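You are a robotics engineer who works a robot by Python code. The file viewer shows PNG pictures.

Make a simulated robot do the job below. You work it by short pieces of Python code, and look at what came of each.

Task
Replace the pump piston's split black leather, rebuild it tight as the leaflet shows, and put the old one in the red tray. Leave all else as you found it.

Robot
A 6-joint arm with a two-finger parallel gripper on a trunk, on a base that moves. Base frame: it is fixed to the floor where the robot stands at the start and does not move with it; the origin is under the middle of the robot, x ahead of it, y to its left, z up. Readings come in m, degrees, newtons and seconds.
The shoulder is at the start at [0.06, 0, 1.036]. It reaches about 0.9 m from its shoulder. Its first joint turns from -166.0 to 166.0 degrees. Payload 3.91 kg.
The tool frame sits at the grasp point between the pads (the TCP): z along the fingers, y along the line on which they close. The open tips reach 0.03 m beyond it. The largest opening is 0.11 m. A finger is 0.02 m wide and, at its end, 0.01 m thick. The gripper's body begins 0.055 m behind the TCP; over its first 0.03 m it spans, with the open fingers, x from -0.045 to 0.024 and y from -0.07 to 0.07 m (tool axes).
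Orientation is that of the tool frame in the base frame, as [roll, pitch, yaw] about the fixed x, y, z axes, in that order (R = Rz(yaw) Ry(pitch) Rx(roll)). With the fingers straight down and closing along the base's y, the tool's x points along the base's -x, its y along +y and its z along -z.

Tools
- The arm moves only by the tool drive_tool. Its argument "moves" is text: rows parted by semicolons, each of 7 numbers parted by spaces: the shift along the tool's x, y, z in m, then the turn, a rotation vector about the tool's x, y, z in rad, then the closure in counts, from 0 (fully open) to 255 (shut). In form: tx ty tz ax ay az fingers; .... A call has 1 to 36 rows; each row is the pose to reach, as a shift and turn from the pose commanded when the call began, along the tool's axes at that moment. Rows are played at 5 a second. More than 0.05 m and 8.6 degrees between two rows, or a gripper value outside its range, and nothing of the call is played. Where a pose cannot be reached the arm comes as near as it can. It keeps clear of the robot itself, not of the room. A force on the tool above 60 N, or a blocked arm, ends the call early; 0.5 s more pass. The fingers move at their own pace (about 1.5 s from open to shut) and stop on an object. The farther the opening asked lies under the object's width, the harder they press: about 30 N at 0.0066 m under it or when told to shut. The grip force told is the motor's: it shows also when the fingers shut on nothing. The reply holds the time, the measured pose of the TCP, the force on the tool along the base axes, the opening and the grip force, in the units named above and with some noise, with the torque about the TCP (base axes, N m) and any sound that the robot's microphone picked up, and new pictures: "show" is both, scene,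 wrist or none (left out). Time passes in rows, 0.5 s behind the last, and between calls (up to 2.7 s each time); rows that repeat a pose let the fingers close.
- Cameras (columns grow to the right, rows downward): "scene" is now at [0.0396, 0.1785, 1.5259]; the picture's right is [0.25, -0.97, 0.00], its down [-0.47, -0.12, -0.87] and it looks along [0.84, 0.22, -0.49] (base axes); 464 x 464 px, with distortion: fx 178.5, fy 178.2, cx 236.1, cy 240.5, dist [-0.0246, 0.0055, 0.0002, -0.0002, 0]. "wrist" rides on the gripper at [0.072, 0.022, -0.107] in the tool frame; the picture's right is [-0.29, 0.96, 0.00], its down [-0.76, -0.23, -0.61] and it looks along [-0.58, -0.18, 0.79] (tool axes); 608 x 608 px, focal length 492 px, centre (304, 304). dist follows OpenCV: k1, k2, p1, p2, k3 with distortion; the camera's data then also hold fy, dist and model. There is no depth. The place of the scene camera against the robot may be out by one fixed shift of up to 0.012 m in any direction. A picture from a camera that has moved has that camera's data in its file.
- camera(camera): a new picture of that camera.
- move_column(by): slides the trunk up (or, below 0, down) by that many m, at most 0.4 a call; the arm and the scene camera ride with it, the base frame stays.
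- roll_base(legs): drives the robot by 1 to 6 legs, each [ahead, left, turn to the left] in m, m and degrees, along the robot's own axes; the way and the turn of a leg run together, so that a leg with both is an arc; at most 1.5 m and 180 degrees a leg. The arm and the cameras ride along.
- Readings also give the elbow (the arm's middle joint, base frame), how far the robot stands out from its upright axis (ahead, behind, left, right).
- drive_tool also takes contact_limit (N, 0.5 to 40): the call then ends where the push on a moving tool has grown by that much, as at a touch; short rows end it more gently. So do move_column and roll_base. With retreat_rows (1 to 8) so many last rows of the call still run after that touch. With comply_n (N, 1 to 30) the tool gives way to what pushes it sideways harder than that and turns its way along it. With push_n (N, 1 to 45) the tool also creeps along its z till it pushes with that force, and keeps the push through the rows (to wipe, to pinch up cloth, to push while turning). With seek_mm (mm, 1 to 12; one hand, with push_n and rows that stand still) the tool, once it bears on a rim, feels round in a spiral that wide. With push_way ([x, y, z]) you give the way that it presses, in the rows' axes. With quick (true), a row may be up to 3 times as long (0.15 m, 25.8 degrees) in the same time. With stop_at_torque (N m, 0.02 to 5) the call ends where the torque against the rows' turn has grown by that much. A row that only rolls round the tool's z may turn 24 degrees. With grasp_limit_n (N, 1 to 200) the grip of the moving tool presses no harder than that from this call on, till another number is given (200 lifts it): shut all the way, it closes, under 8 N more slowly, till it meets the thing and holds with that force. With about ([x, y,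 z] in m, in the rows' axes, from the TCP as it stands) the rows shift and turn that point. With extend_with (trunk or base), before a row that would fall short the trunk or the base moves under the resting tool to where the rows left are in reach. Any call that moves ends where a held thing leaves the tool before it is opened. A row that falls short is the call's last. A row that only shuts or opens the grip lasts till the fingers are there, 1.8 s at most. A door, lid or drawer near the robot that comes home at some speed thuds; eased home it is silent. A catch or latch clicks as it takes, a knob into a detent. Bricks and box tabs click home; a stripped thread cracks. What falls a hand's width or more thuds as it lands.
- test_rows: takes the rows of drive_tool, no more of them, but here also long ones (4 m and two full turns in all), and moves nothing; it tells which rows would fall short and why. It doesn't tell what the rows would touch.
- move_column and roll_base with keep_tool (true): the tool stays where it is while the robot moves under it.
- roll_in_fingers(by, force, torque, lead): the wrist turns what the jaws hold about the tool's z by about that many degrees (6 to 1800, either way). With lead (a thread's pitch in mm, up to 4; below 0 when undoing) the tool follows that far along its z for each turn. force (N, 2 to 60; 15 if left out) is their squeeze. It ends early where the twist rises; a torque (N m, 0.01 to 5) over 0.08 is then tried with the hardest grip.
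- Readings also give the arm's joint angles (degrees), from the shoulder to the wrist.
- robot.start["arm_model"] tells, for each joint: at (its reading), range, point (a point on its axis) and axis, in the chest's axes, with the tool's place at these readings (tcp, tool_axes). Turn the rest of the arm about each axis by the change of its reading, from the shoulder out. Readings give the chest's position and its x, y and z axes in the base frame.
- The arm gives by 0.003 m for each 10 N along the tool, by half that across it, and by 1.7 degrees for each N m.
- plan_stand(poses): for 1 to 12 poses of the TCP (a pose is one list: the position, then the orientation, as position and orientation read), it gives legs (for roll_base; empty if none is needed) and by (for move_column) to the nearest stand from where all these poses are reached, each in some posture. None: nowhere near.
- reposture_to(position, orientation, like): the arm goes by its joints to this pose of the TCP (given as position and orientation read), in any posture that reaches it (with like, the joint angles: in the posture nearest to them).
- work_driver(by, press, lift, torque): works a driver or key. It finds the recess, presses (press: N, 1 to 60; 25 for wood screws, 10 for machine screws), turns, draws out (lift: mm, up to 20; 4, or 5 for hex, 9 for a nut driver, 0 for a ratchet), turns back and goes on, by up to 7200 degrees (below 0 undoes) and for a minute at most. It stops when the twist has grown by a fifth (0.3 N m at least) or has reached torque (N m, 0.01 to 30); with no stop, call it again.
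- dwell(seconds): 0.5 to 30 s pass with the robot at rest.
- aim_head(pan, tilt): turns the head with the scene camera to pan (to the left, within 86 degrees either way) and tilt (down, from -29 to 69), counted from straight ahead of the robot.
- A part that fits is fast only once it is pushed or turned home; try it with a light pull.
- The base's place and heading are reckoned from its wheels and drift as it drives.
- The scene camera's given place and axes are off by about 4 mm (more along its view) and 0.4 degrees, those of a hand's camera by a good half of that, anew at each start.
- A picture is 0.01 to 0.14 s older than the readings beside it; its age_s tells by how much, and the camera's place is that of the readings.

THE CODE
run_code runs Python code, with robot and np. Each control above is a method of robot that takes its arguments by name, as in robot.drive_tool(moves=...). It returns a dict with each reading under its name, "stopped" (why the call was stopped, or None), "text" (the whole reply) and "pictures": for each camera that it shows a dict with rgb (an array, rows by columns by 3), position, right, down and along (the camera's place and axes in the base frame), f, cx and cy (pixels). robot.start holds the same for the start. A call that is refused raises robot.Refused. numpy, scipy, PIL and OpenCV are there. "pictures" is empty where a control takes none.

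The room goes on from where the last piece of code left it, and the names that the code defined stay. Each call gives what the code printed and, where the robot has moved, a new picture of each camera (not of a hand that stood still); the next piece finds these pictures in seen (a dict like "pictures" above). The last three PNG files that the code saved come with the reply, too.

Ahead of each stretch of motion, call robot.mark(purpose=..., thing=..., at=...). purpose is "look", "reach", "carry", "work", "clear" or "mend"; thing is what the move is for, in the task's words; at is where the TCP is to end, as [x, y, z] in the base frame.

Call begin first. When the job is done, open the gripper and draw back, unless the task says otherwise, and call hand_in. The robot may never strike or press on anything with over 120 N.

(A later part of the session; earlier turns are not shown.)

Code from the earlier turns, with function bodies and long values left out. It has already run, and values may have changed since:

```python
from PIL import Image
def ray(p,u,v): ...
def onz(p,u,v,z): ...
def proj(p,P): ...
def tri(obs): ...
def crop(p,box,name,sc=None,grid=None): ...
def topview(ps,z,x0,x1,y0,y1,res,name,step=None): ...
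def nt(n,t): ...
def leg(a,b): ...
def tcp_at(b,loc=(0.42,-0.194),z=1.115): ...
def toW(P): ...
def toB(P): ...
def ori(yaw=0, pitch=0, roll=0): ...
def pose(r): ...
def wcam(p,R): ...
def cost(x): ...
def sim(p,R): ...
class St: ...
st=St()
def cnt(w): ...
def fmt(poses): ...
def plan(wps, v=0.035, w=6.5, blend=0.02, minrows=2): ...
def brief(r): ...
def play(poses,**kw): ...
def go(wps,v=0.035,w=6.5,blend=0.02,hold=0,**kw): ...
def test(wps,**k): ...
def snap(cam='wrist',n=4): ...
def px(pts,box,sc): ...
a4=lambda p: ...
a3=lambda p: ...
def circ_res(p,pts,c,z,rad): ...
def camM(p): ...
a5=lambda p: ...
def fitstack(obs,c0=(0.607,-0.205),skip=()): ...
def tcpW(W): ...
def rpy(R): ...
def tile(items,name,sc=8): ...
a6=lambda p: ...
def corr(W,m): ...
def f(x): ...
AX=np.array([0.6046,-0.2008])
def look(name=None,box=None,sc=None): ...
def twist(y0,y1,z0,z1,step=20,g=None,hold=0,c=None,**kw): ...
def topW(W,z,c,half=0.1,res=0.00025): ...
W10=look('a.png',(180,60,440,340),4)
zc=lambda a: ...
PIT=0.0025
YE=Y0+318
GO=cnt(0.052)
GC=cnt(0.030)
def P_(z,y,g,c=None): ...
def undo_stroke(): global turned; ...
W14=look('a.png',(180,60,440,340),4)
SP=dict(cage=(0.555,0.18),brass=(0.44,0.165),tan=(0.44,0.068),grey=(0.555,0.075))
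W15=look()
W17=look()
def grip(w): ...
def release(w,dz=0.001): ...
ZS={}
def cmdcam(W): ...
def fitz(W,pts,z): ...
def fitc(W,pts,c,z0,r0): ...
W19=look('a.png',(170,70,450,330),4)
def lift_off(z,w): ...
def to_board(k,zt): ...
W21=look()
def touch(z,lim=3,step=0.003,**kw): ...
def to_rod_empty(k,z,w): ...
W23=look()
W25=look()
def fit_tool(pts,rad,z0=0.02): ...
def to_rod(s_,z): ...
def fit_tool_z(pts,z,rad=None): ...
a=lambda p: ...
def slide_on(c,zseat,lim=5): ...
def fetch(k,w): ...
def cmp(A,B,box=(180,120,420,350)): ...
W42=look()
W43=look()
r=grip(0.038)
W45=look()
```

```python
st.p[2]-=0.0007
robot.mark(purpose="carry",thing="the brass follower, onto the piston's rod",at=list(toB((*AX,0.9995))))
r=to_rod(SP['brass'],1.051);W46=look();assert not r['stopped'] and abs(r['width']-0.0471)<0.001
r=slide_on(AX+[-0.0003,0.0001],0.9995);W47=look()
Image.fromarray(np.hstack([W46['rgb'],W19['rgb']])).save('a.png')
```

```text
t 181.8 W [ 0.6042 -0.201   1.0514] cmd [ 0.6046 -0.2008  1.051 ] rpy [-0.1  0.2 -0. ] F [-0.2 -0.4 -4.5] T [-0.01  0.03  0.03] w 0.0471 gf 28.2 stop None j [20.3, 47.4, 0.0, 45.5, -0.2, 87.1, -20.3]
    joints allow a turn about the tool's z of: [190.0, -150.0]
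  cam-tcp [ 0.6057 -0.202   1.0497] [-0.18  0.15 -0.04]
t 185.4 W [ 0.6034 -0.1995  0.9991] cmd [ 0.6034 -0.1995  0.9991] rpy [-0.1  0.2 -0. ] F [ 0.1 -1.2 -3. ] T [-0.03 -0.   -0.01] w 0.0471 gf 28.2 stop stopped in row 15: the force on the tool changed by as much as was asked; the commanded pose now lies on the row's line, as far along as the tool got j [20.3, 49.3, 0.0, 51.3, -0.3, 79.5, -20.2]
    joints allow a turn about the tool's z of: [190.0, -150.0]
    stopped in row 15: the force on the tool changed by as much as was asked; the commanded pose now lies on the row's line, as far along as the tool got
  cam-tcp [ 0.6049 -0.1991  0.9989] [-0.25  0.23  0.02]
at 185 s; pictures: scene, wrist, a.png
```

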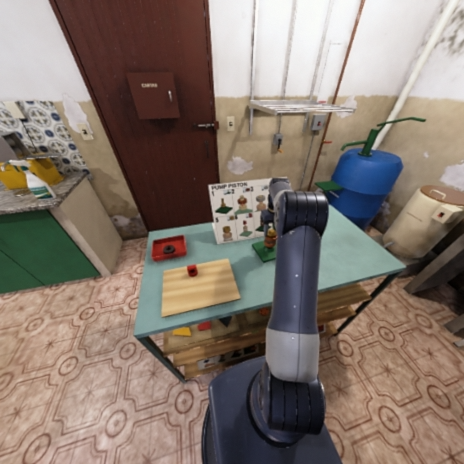

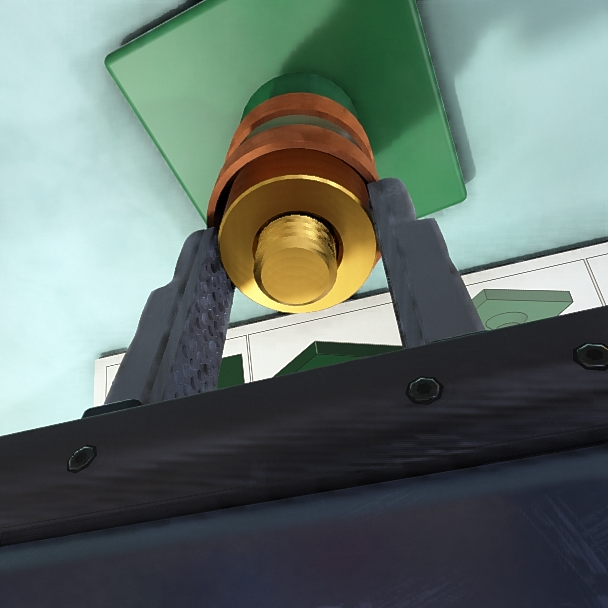

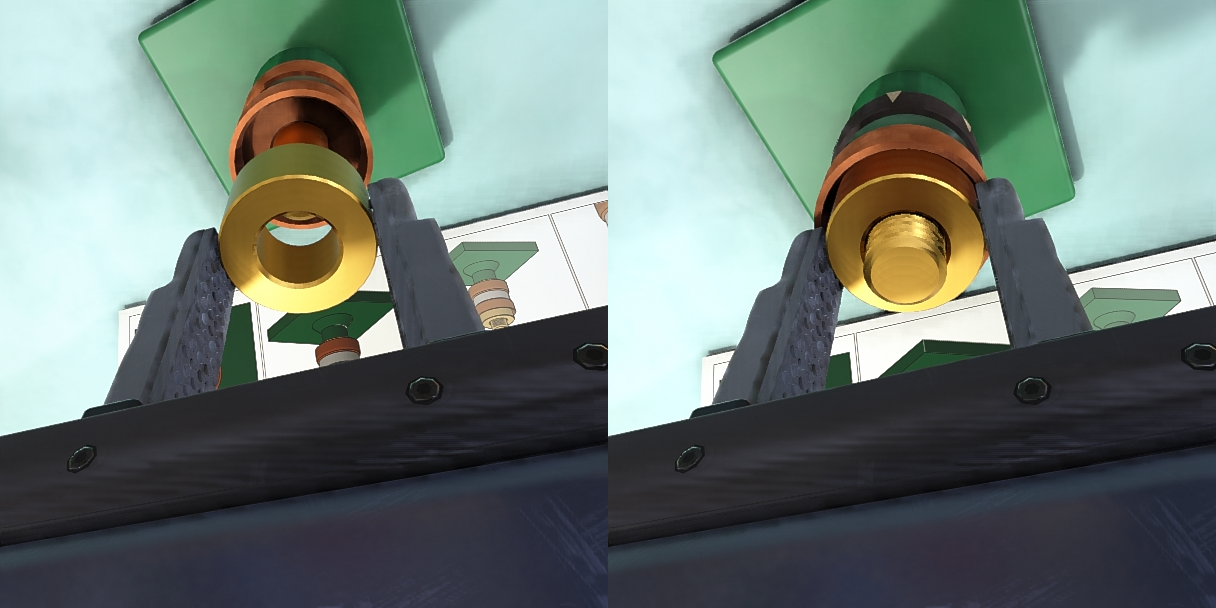

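```python
r=release(0.062,dz=0.0006)
ZS['cage']=0.9175
robot.mark(purpose="reach",thing="the red cage",at=list(toB((*SP['cage'],ZS['cage']))))
s_=np.array(SP['cage']);c=toW(st.p)[:2]
r=go([((*c,1.05),None,None),((*(AX+(s_-AX)*0.3),1.05),ori(0),cnt(0.058)),((*s_,0.99),ori(0),None),((*s_,ZS['cage']),ori(0),None)],v=0.04,blend=0.015);assert not r['stopped']
r=grip(0.030);W48=look()
cmp(W17,W48)
```

```text
t 186.0 W [ 0.6045 -0.1998  0.9986] cmd [ 0.6043 -0.2007  0.9987] rpy [-0.1  0.2 -0. ] F [ 0.9 -0.2 -0.9] T [-0.04 -0.02 -0.05] w 0.0622 gf 0.0 stop None j [20.2, 49.4, 0.0, 51.3, -0.3, 79.4, -20.2]
    joints allow a turn about the tool's z of: [190.0, -150.0]
t 189.6 W [0.5551 0.1836 0.9168] cmd [0.555  0.18   0.9175] rpy [-0.   0.2 -0. ] F [ 0.5 -0.5  0. ] T [ 0.03  0.01 -0.03] w 0.0593 gf 0.0 stop None j [-19.9, 46.8, 0.0, 71.3, 0.0, 62.1, 19.8]
    joints allow a turn about the tool's z of: [150.0, -190.0]
t 190.9 W [0.5533 0.1821 0.9165] cmd [0.555  0.18   0.9175] rpy [-0.   0.2  0.1] F [0.  1.3 0.4] T [-0.04 -0.01  0.02] w 0.0397 gf 28.9 stop None j [-19.8, 46.7, 0.0, 71.3, 0.0, 62.2, 19.7]
    mean force: [0.12, 0.2, 0.55]
    joints allow a turn about the tool's z of: [150.0, -190.0]
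  cam-tcp [0.556  0.1808 0.9177] [-0.06  0.24  0.08]
at 191 s; pictures: scene, wrist, a.png
```

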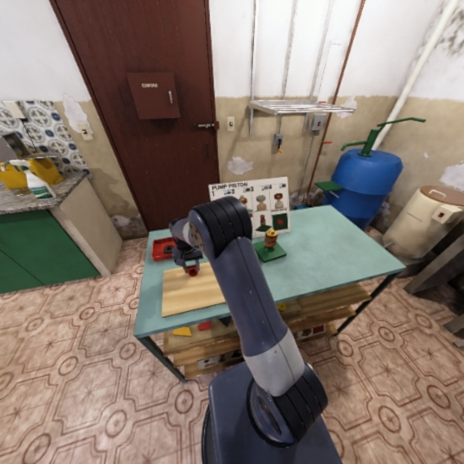

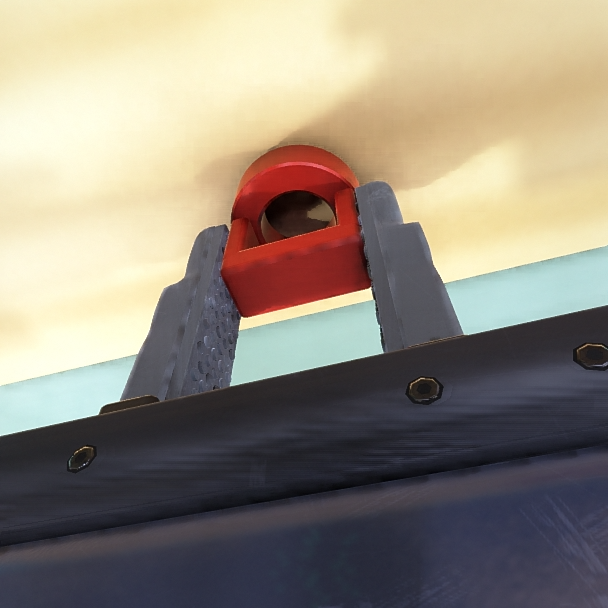

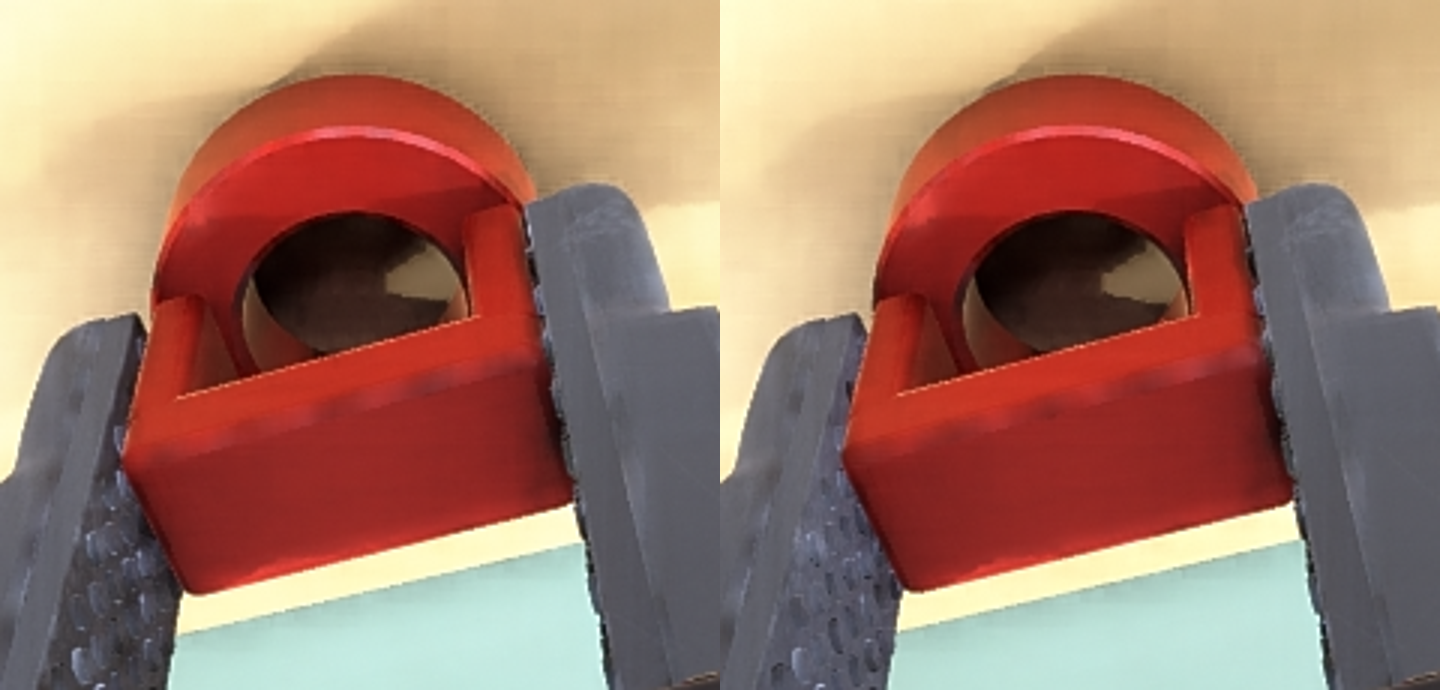

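```python
robot.mark(purpose="carry",thing="the red cage, onto the rod's thread",at=list(toB((*AX,1.038))))
r=go([((*s_,0.99),ori(0),None),((*(AX+(s_-AX)*0.3),1.07),ori(100),None),((*AX,1.068),ori(YE),None),((*AX,1.051),ori(YE),None)],v=0.04,w=14,blend=0.02,quick=True)
W49=look()
tile([(W15,(100,0,500,350)),(W49,(100,0,500,350)),(W14,(100,0,500,350))],'a.png',1)
crop(W49,(180,40,420,330),'b.png',4,10)
```

```text
t 194.9 W [ 0.6032 -0.1995  1.0492] cmd [ 0.6046 -0.2008  1.051 ] rpy [  0.3  -0.2 146.1] F [ 1.3  0.  -2.7] T [ 0.01 -0.   -0.02] w 0.0397 gf 29.0 stop None j [20.3, 47.5, 0.0, 45.5, -0.2, 87.1, -166.3]
    joints allow a turn about the tool's z of: [330.0, 0.0]
  cam-tcp [ 0.6059 -0.2007  1.0502] [  0.27  -0.29 146.01]
at 195 s; pictures: scene, wrist, a.png, b.png
```

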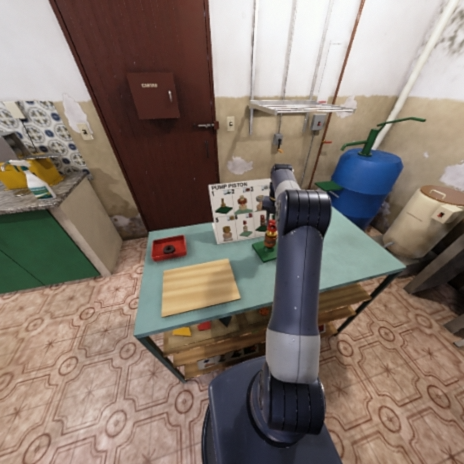

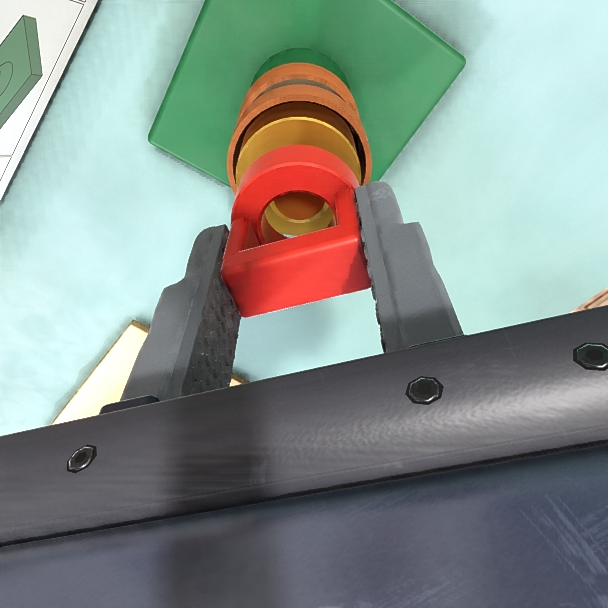

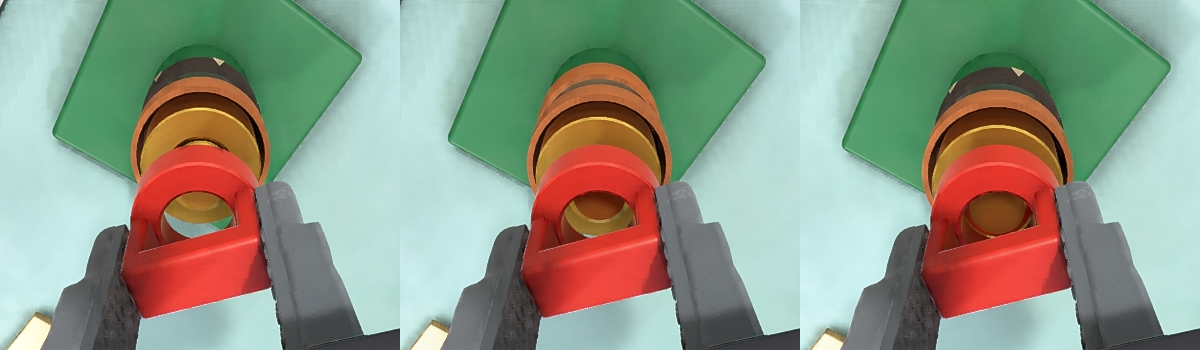

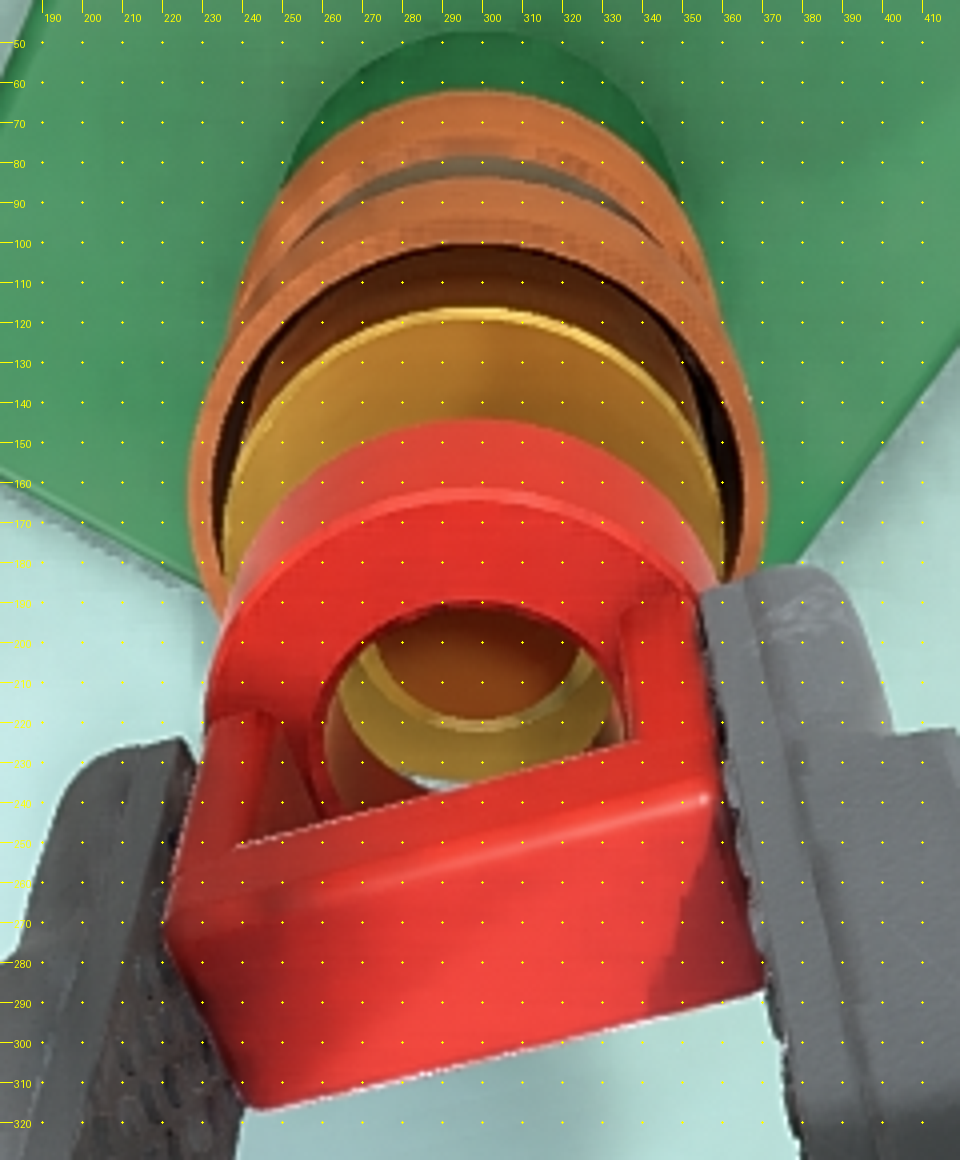

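```python
r=touch(1.032,lim=5,step=0.002);W50=look('a.png',(180,60,440,340),4);print(toW(st.p))
```

```text
t 197.4 W [ 0.603  -0.2003  1.0382] cmd [ 0.603  -0.2003  1.0382] rpy [  0.1  -0.2 145.9] F [-0.8 -1.  -0.4] T [ 0.04 -0.05 -0.01] w 0.0397 gf 28.7 stop stopped in row 10: the force on the tool changed by as much as was asked; the commanded pose now lies on the row's line, as far along as the tool got j [20.4, 47.9, 0.0, 47.1, -0.1, 85.1, -166.3]
    joints allow a turn about the tool's z of: [330.0, 0.0]
    stopped in row 10: the force on the tool changed by as much as was asked; the commanded pose now lies on the row's line, as far along as the tool got
  cam-tcp [ 0.606  -0.2002  1.0371] [  0.11  -0.12 145.86]
[ 0.6046 -0.2008  1.0383]
at 197 s; pictures: scene, wrist, a.png
```

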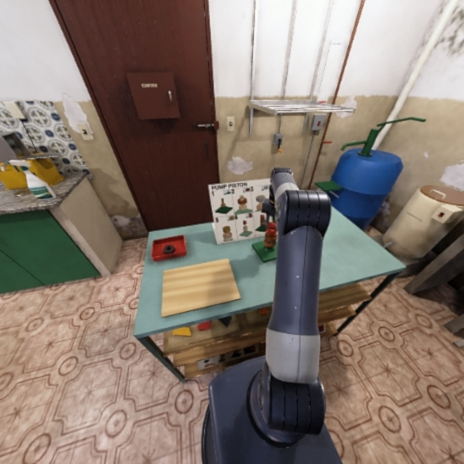

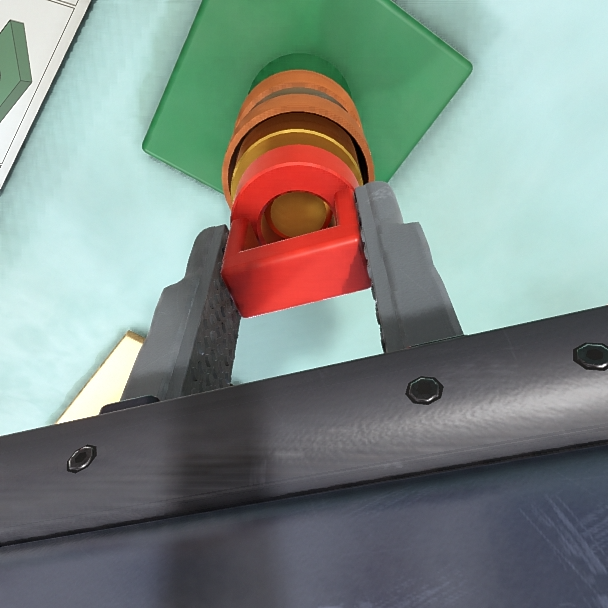

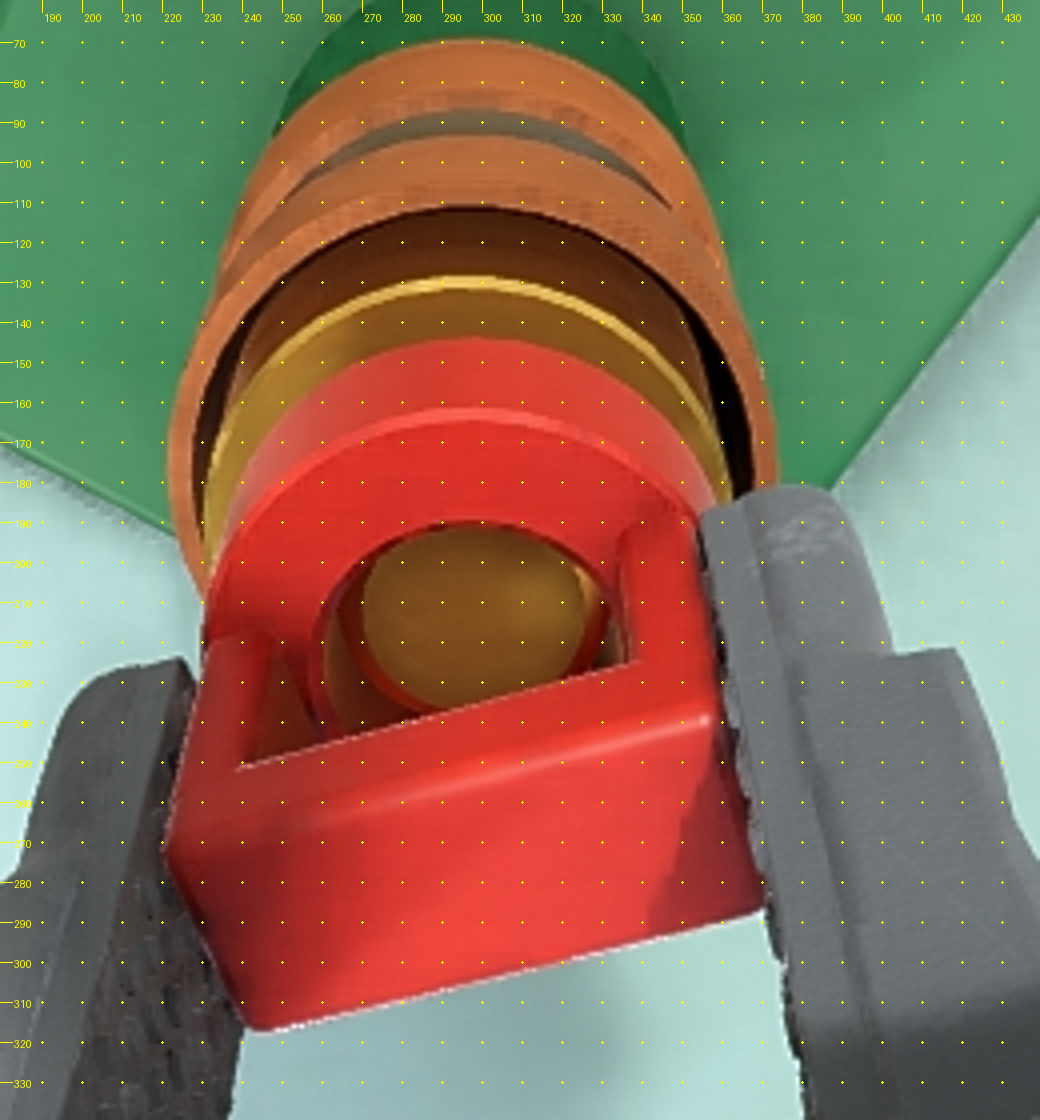

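```python
robot.mark(purpose="work",thing="screw the red cage down tight",at=list(toB((*AX,1.027))))
YF=-189.0;zs=1.0380;n=17
ps=[P_(zs-0.0015,YE,GC)]+[P_(zs-0.0015-PIT*(YE-YF)/360*i/n,YE+(YF-YE)*i/n,GC) for i in range(1,n+1)]
r=play(ps+[ps[-1]]*2,stop_at_torque=0.3);W51=look('a.png',(180,60,440,340),4)
```

```text
t 201.4 W [ 0.6042 -0.2007  1.0337] cmd [ 0.6046 -0.2008  1.0342] rpy [  0.1  -0.1 171. ] F [-0.3 -0.4  3.2] T [0.   0.06 0.01] w 0.0397 gf 28.8 stop None j [20.3, 48.0, 0.0, 47.4, -0.1, 84.8, 168.7]
    mean force: [0.9, 0.57, 3.73]
    joints allow a turn about the tool's z of: [0.0, -340.0]
  cam-tcp [ 0.6043 -0.201   1.0339] [  0.15  -0.13 170.97]
at 201 s; pictures: scene, wrist, a.png
```

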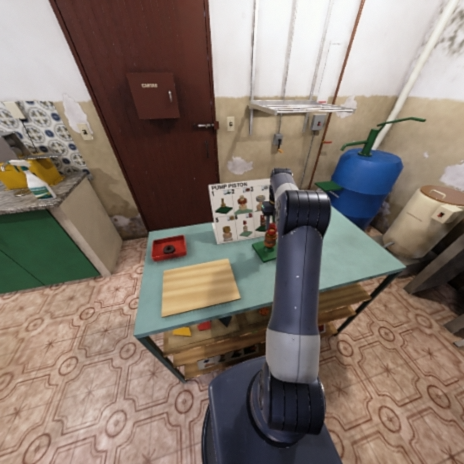

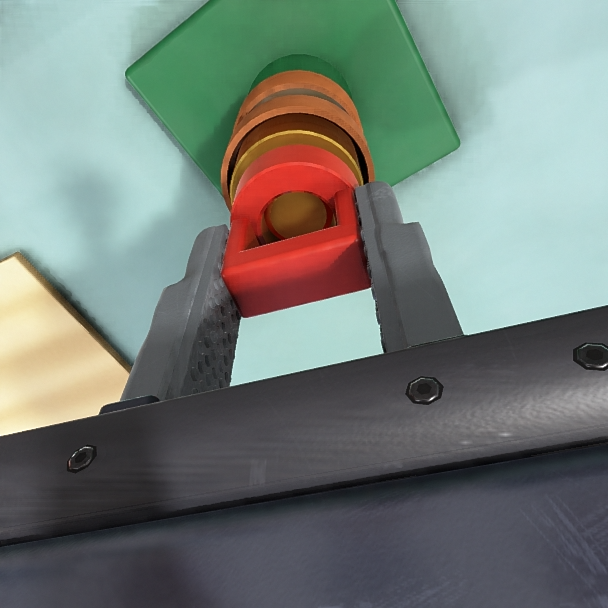

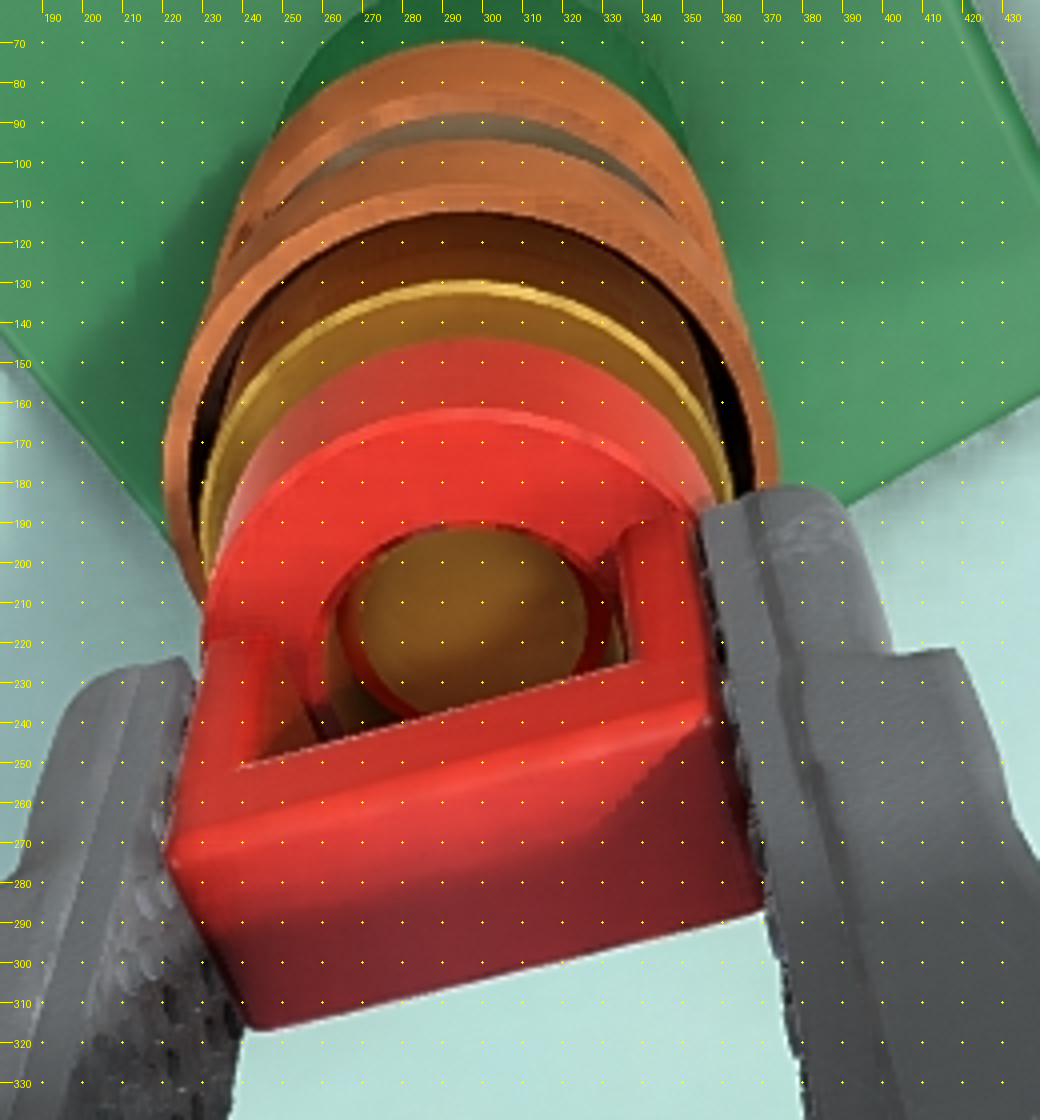

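```python
zc_now=1.0353;down=YE-YF
def regrip(y):
    z0=toW(st.p)[2]
    return play([P_(z0,y,GO)]+[P_(z0+(zc_now-z0)*i/8,y+22.5*i,GO) for i in range(1,9)]+[P_(zc_now,y+180,GC)])
for i in range(5):
    r=regrip(YF)
    if r['stopped'] or abs(r['width']-0.04)>0.001: break
    r=twist(YF+180,YF,zc_now,zc_now-PIT/2-0.0003,step=22.5,stop_at_torque=0.25)
    if r['stopped']: break
    zc_now-=PIT/2;down+=180;print('down',down)
    if abs(r['ft_force'][2])>7: break
W52=look('a.png',(180,60,440,340),4)
```

```text
t 205.4 W [ 0.6043 -0.2004  1.0342] cmd [ 0.6046 -0.2008  1.0353] rpy [-0.1 -0.1 -8.7] F [-0.7 -1.7  0.9] T [-0.03 -0.04  0.05] w 0.0397 gf 29.3 stop None j [20.3, 47.8, 0.0, 47.8, -0.2, 84.3, -11.6]
    joints allow a turn about the tool's z of: [180.0, -160.0]
t 207.6 W [ 0.6042 -0.1998  1.0324] cmd [ 0.6046 -0.2008  1.0338] rpy [ -0.2   0.1 171. ] F [-0.7 -1.5  2.7] T [-0.01  0.02  0.02] w 0.0397 gf 30.0 stop None j [20.5, 47.8, 0.0, 47.9, 0.2, 84.3, 168.5]
    joints allow a turn about the tool's z of: [0.0, -340.0]
down 514.9
t 210.7 W [ 0.6042 -0.1995  1.0328] cmd [ 0.6046 -0.2008  1.0341] rpy [ 0.1 -0.1 -8.9] F [-0.4 -0.8  0.5] T [ 0.03 -0.04  0.03] w 0.0397 gf 29.6 stop None j [20.4, 47.9, 0.0, 47.9, 0.0, 84.2, -11.4]
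    joints allow a turn about the tool's z of: [180.0, -160.0]
t 212.7 W [ 0.6045 -0.2004  1.0316] cmd [ 0.6046 -0.2008  1.0325] rpy [  0.1   0.  171. ] F [-4.1  0.3  1.1] T [ 0.   -0.07  0.01] w 0.0397 gf 30.0 stop None j [20.4, 47.9, 0.0, 48.1, 0.0, 84.0, 168.6]
    joints allow a turn about the tool's z of: [0.0, -340.0]
down 694.9
t 215.9 W [ 0.6046 -0.2008  1.0311] cmd [ 0.6046 -0.2008  1.0328] rpy [-0.  -0.1 -8.5] F [-0.3 -0.   0.6] T [0.01 0.02 0.01] w 0.0399 gf 30.0 stop None j [20.4, 47.8, 0.0, 48.1, -0.1, 83.9, -11.8]
    joints allow a turn about the tool's z of: [180.0, -160.0]
t 218.1 W [ 0.6044 -0.2004  1.0322] cmd [ 0.6046 -0.2008  1.0313] rpy [ -0.1  -0.1 171. ] F [-0.4 -1.1  4.4] T [0.02 0.   0.01] w 0.0399 gf 30.2 stop None j [20.4, 48.0, 0.0, 48.0, 0.1, 84.1, 168.5]
    joints allow a turn about the tool's z of: [0.0, -340.0]
down 874.9
t 221.8 W [ 0.6042 -0.2003  1.0297] cmd [ 0.6046 -0.2008  1.0316] rpy [-0.1 -0.1 -8.9] F [-0.4 -0.5 -0.2] T [-0.    0.01  0.03] w 0.04 gf 30.0 stop None j [20.4, 47.9, 0.0, 48.4, 0.0, 83.6, -11.6]
    joints allow a turn about the tool's z of: [180.0, -160.0]
t 224.0 W [ 0.6043 -0.1995  1.0273] cmd [ 0.6046 -0.2008  1.03  ] rpy [ -0.1   0.1 171. ] F [-0.7 -1.3  1.9] T [-0.27 -0.29  0.  ] w 0.0398 gf 29.7 stop None j [20.4, 48.1, 0.0, 48.3, 0.1, 83.6, 168.6]
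    joints allow a turn about the tool's z of: [0.0, -340.0]
down 1054.9
t 227.2 W [ 0.6046 -0.1995  1.0268] cmd [ 0.6046 -0.2008  1.0303] rpy [-0.3  0.2 -8.7] F [-0.9 -1.7  0.2] T [-0.02 -0.07  0.01] w 0.0398 gf 30.7 stop None j [20.3, 48.2, 0.0, 48.1, -0.2, 83.8, -11.6]
    joints allow a turn about the tool's z of: [180.0, -160.0]
t 229.3 W [ 0.6034 -0.2002  1.0266] cmd [ 0.6046 -0.2008  1.0288] rpy [ -0.1   0.1 170.9] F [-0.7 -0.7 -0.3] T [-0.19 -0.32  0.04] w 0.0398 gf 30.2 stop None j [20.5, 47.9, 0.0, 48.8, 0.1, 83.2, 168.7]
    joints allow a turn about the tool's z of: [0.0, -340.0]
down 1234.9
  cam-tcp [ 0.6046 -0.201   1.0272] [ -0.05   0.06 170.82]
at 229 s; pictures: scene, wrist, a.png
```

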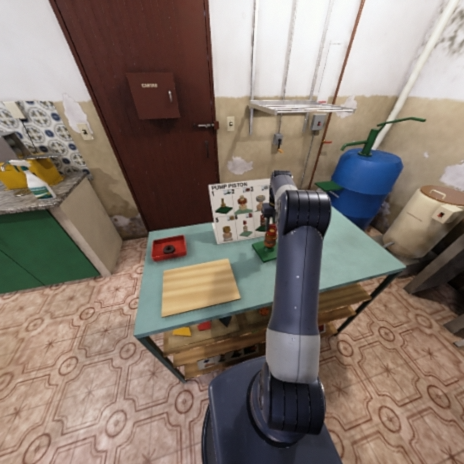

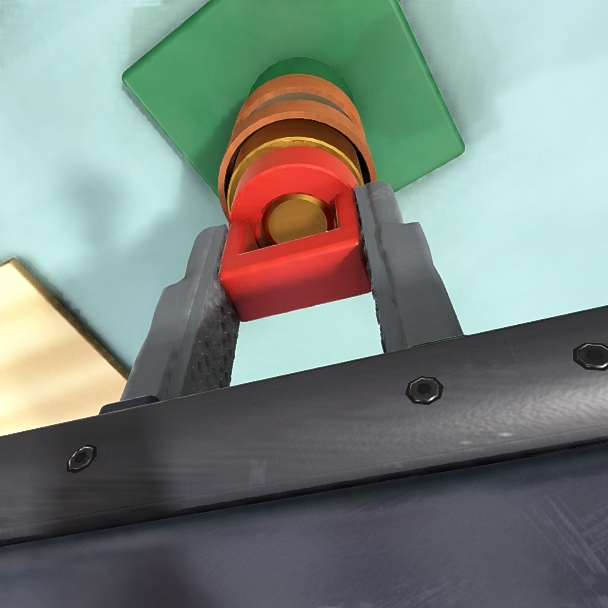

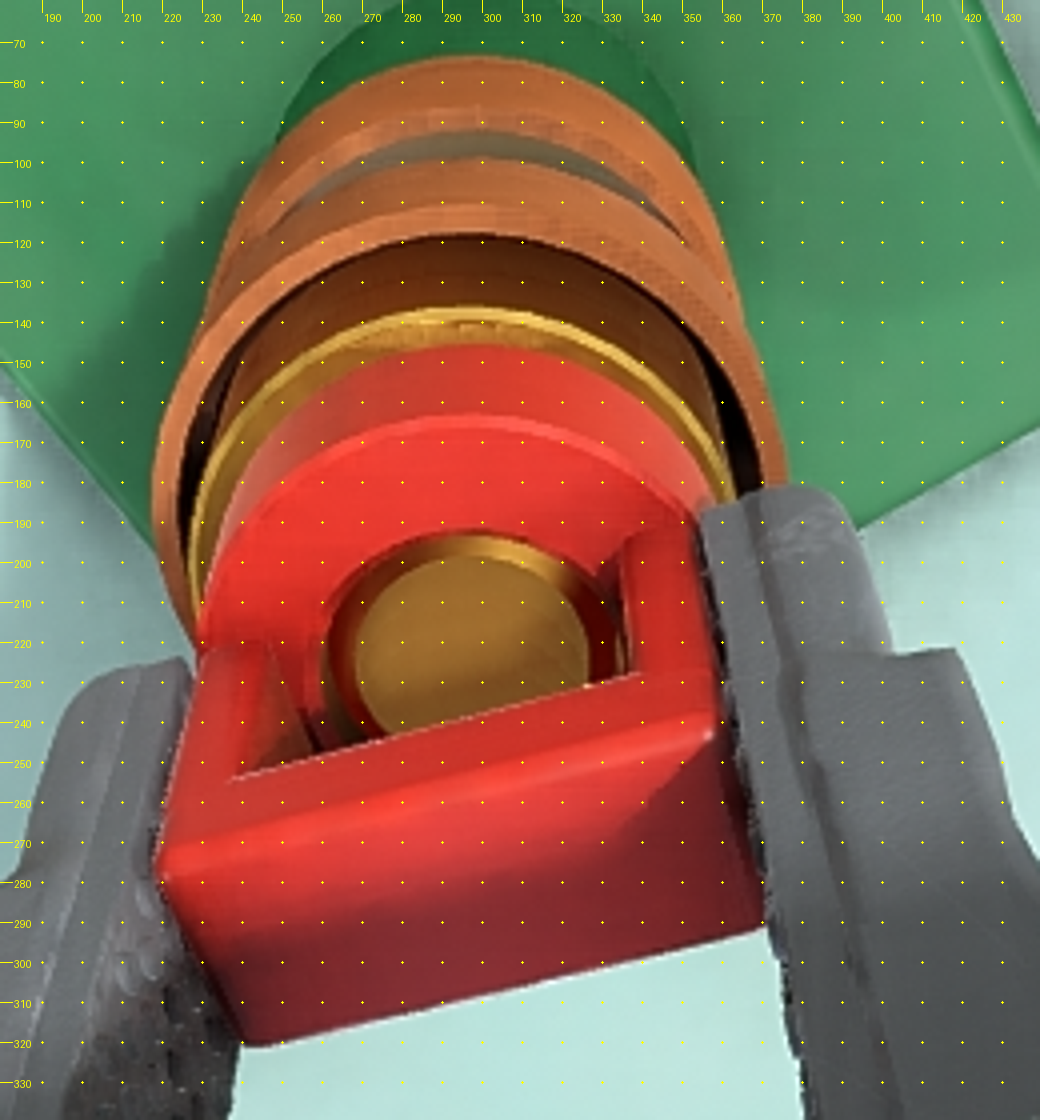

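```python
zc_now+=0.0004
r=regrip(YF)
r=twist(YF+180,YF,zc_now,zc_now-PIT/2,step=12,stop_at_torque=0.25)
W53=look('a.png',(180,60,440,340),4)
```

```text
t 232.2 W [ 0.6037 -0.2002  1.0267] cmd [ 0.6046 -0.2008  1.0295] rpy [-0.2 -0.1 -8.8] F [-0.5 -1.2  0.3] T [ 0.05 -0.01  0.02] w 0.0399 gf 30.2 stop None j [20.4, 47.9, 0.0, 48.7, -0.1, 83.2, -11.6]
    joints allow a turn about the tool's z of: [180.0, -160.0]
t 235.6 W [ 0.6042 -0.2     1.0249] cmd [ 0.6046 -0.2008  1.0282] rpy [ -0.2  -0.1 171.1] F [-0.3 -1.3 -0.9] T [0.27 0.24 0.03] w 0.0398 gf 30.0 stop None j [20.4, 48.2, 0.0, 48.4, 0.0, 83.5, 168.6]
    joints allow a turn about the tool's z of: [0.0, -340.0]
  cam-tcp [ 0.6065 -0.2004  1.0264] [  0.02  -0.11 170.87]
at 236 s; pictures: scene, wrist, a.png
```

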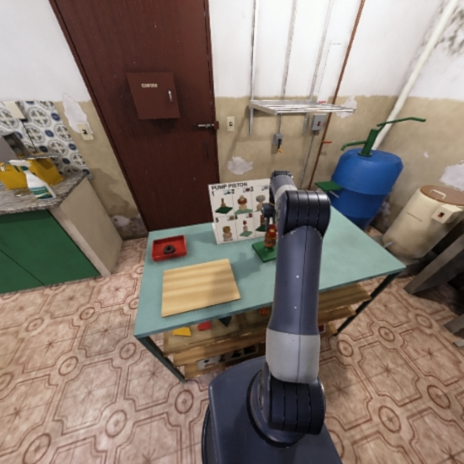

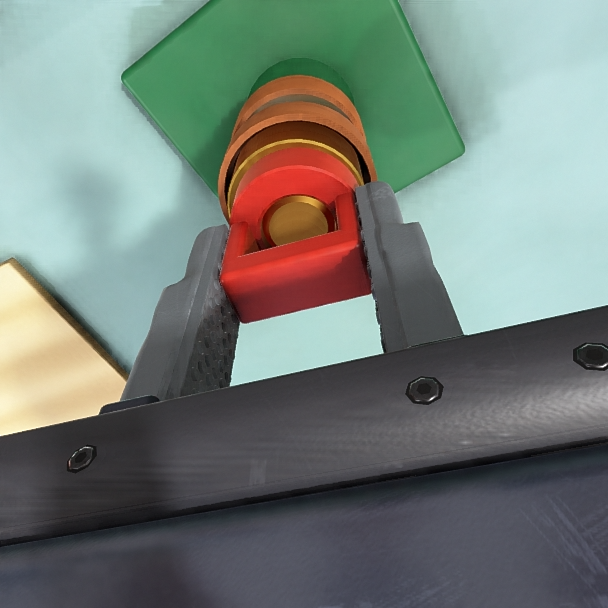

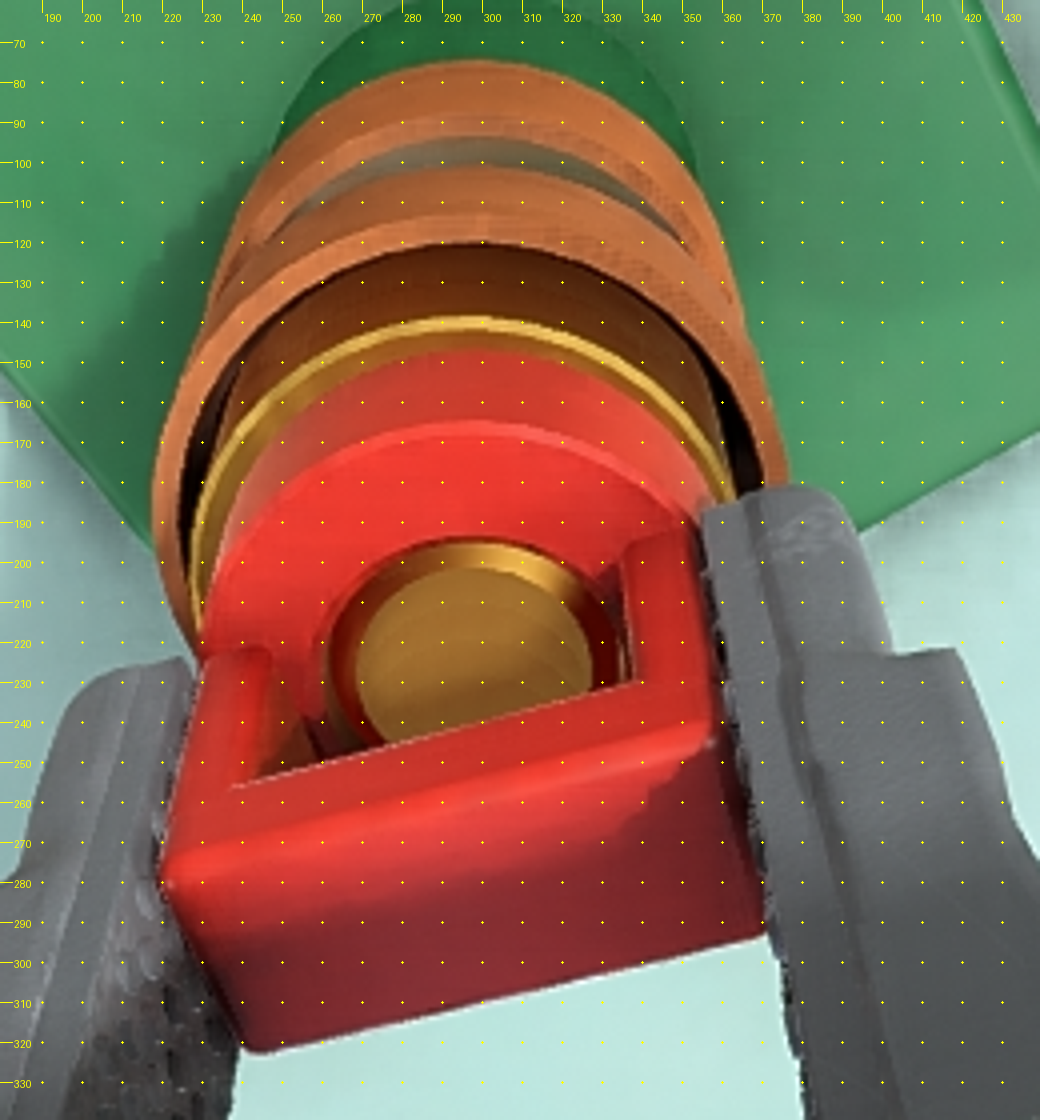

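```python
zc_now-=PIT/2;down+=180;zc_now+=0.0004
r=regrip(YF)
r=twist(YF+180,YF+5,zc_now,zc_now-PIT/2,step=5,stop_at_torque=0.4)
W54=look('a.png',(180,60,440,340),4)
```

```text
t 238.5 W [ 0.6036 -0.1998  1.0272] cmd [ 0.6046 -0.2008  1.0286] rpy [-0.3  0.1 -8.8] F [ 0.2 -1.5  0.2] T [0.04 0.07 0.06] w 0.0398 gf 30.0 stop None j [20.3, 48.1, 0.0, 48.4, -0.3, 83.5, -11.5]
    joints allow a turn about the tool's z of: [180.0, -160.0]
t 240.7 W [ 0.6034 -0.2     1.027 ] cmd [ 0.6034 -0.2     1.027 ] rpy [ -0.1   0.1 -46.3] F [-0.6 -0.3  1. ] T [-0.02  0.25 -0.47] w 0.0396 gf 30.2 stop stopped in row 9: the torque grew by the amount asked; the commanded pose is now the measured one j [20.4, 48.2, 0.0, 48.2, 0.0, 83.8, 25.9]
    joints allow a turn about the tool's z of: [140.0, -190.0]
    stopped in row 9: the torque grew by the amount asked; the commanded pose is now the measured one
  cam-tcp [ 0.6057 -0.2     1.0262] [ -0.05   0.08 -46.3 ]
at 241 s; pictures: scene, wrist, a.png
```

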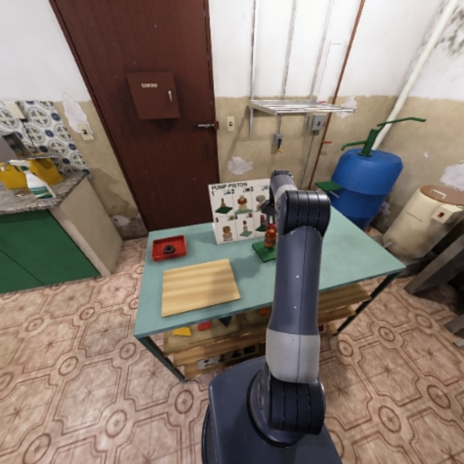

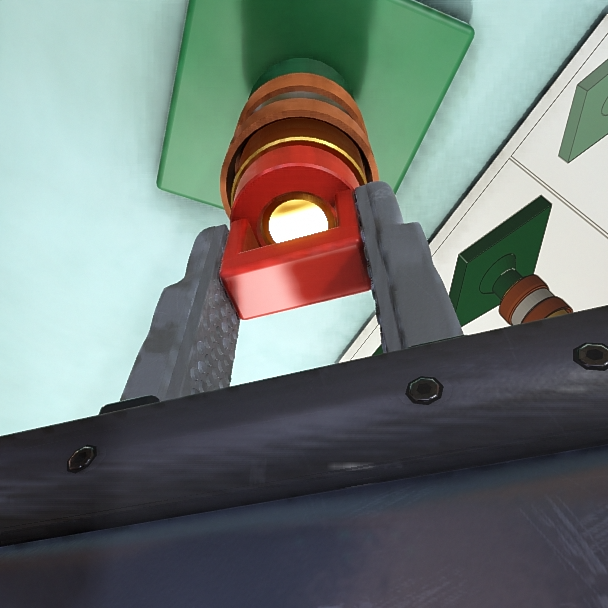

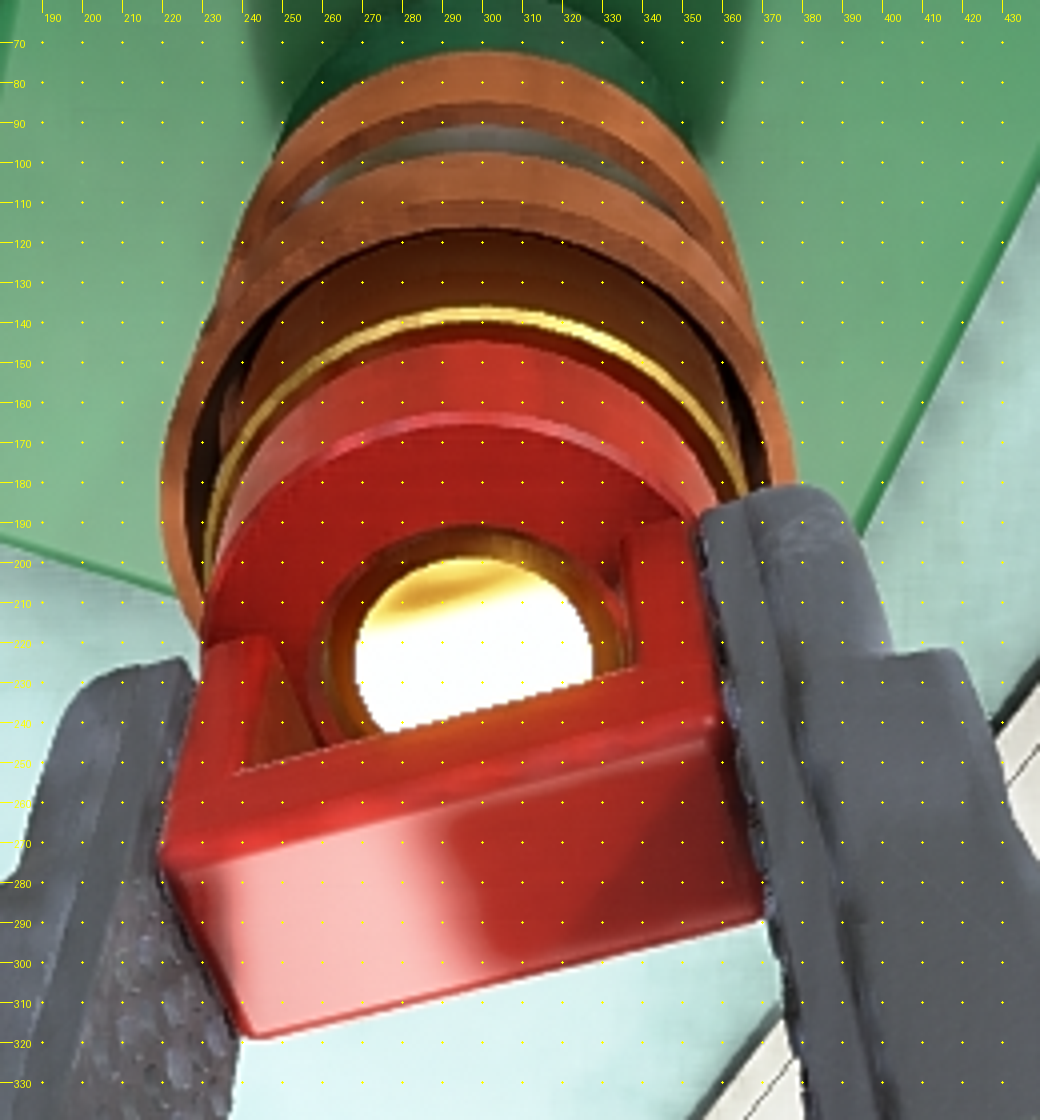

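```python
st.p=toB((*AX,1.0275));st.R=ori(-46.3)
r=twist(-46.3,-49.3,1.0275,1.0275,step=1,hold=1)
W55=look()
Image.fromarray(np.hstack([topW(W10,0.873,AX,0.11,0.0004),topW(W55,0.873,AX,0.11,0.0004)])).save('a.png')
```

```text
t 241.6 W [ 0.6035 -0.1999  1.027 ] cmd [ 0.6046 -0.2008  1.0275] rpy [ -0.    0.2 -47.1] F [-0.9 -0.5  0.7] T [ 0.03 -0.17  0.6 ] w 0.0396 gf 29.7 stop None j [20.4, 48.2, 0.0, 48.2, 0.0, 83.8, 26.8]
    joints allow a turn about the tool's z of: [140.0, -200.0]
  cam-tcp [ 0.6063 -0.2007  1.0271] [ -0.17   0.13 -47.24]
at 242 s; pictures: scene, wrist, a.png
```

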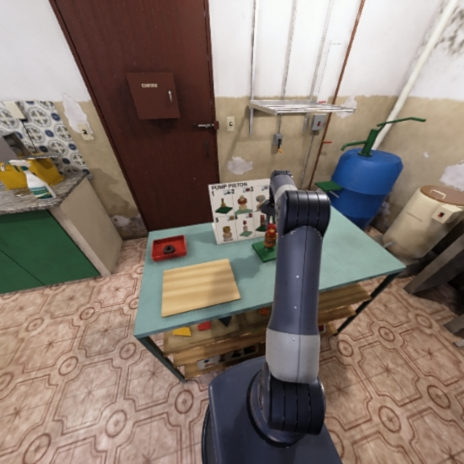

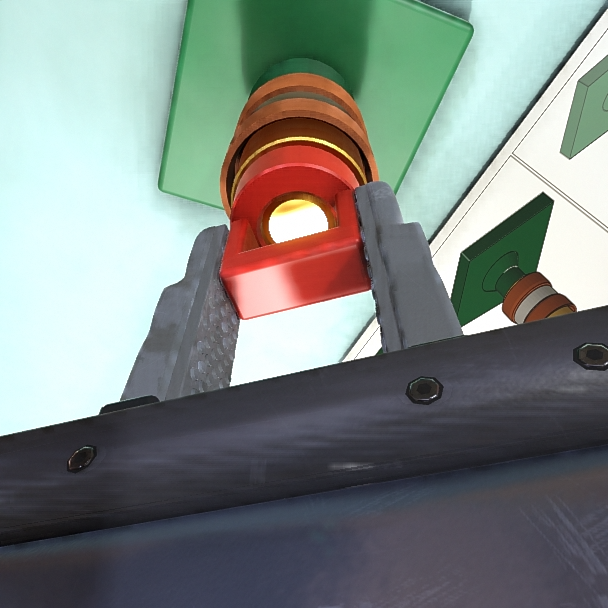

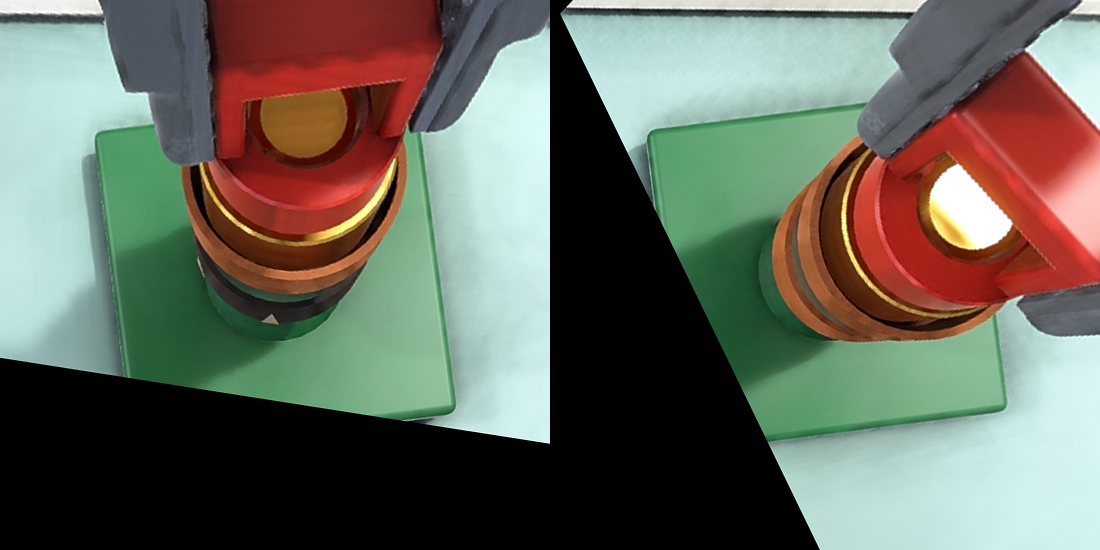

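```python
r=twist(-49.3,-50.5,1.0275,1.0275,step=0.6)
W56=look()
```

```text
t 242.4 W [ 0.6035 -0.1999  1.027 ] cmd [ 0.6046 -0.2008  1.0275] rpy [ -0.1   0.3 -48.1] F [-1.8 -0.9 -0.3] T [-0.04 -0.08  0.62] w 0.0396 gf 29.8 stop None j [20.4, 48.3, 0.0, 48.1, 0.0, 83.8, 27.7]
    joints allow a turn about the tool's z of: [140.0, -200.0]
  cam-tcp [ 0.6057 -0.2005  1.0275] [ -0.11   0.31 -48.16]
at 242 s; pictures: scene, wrist
```

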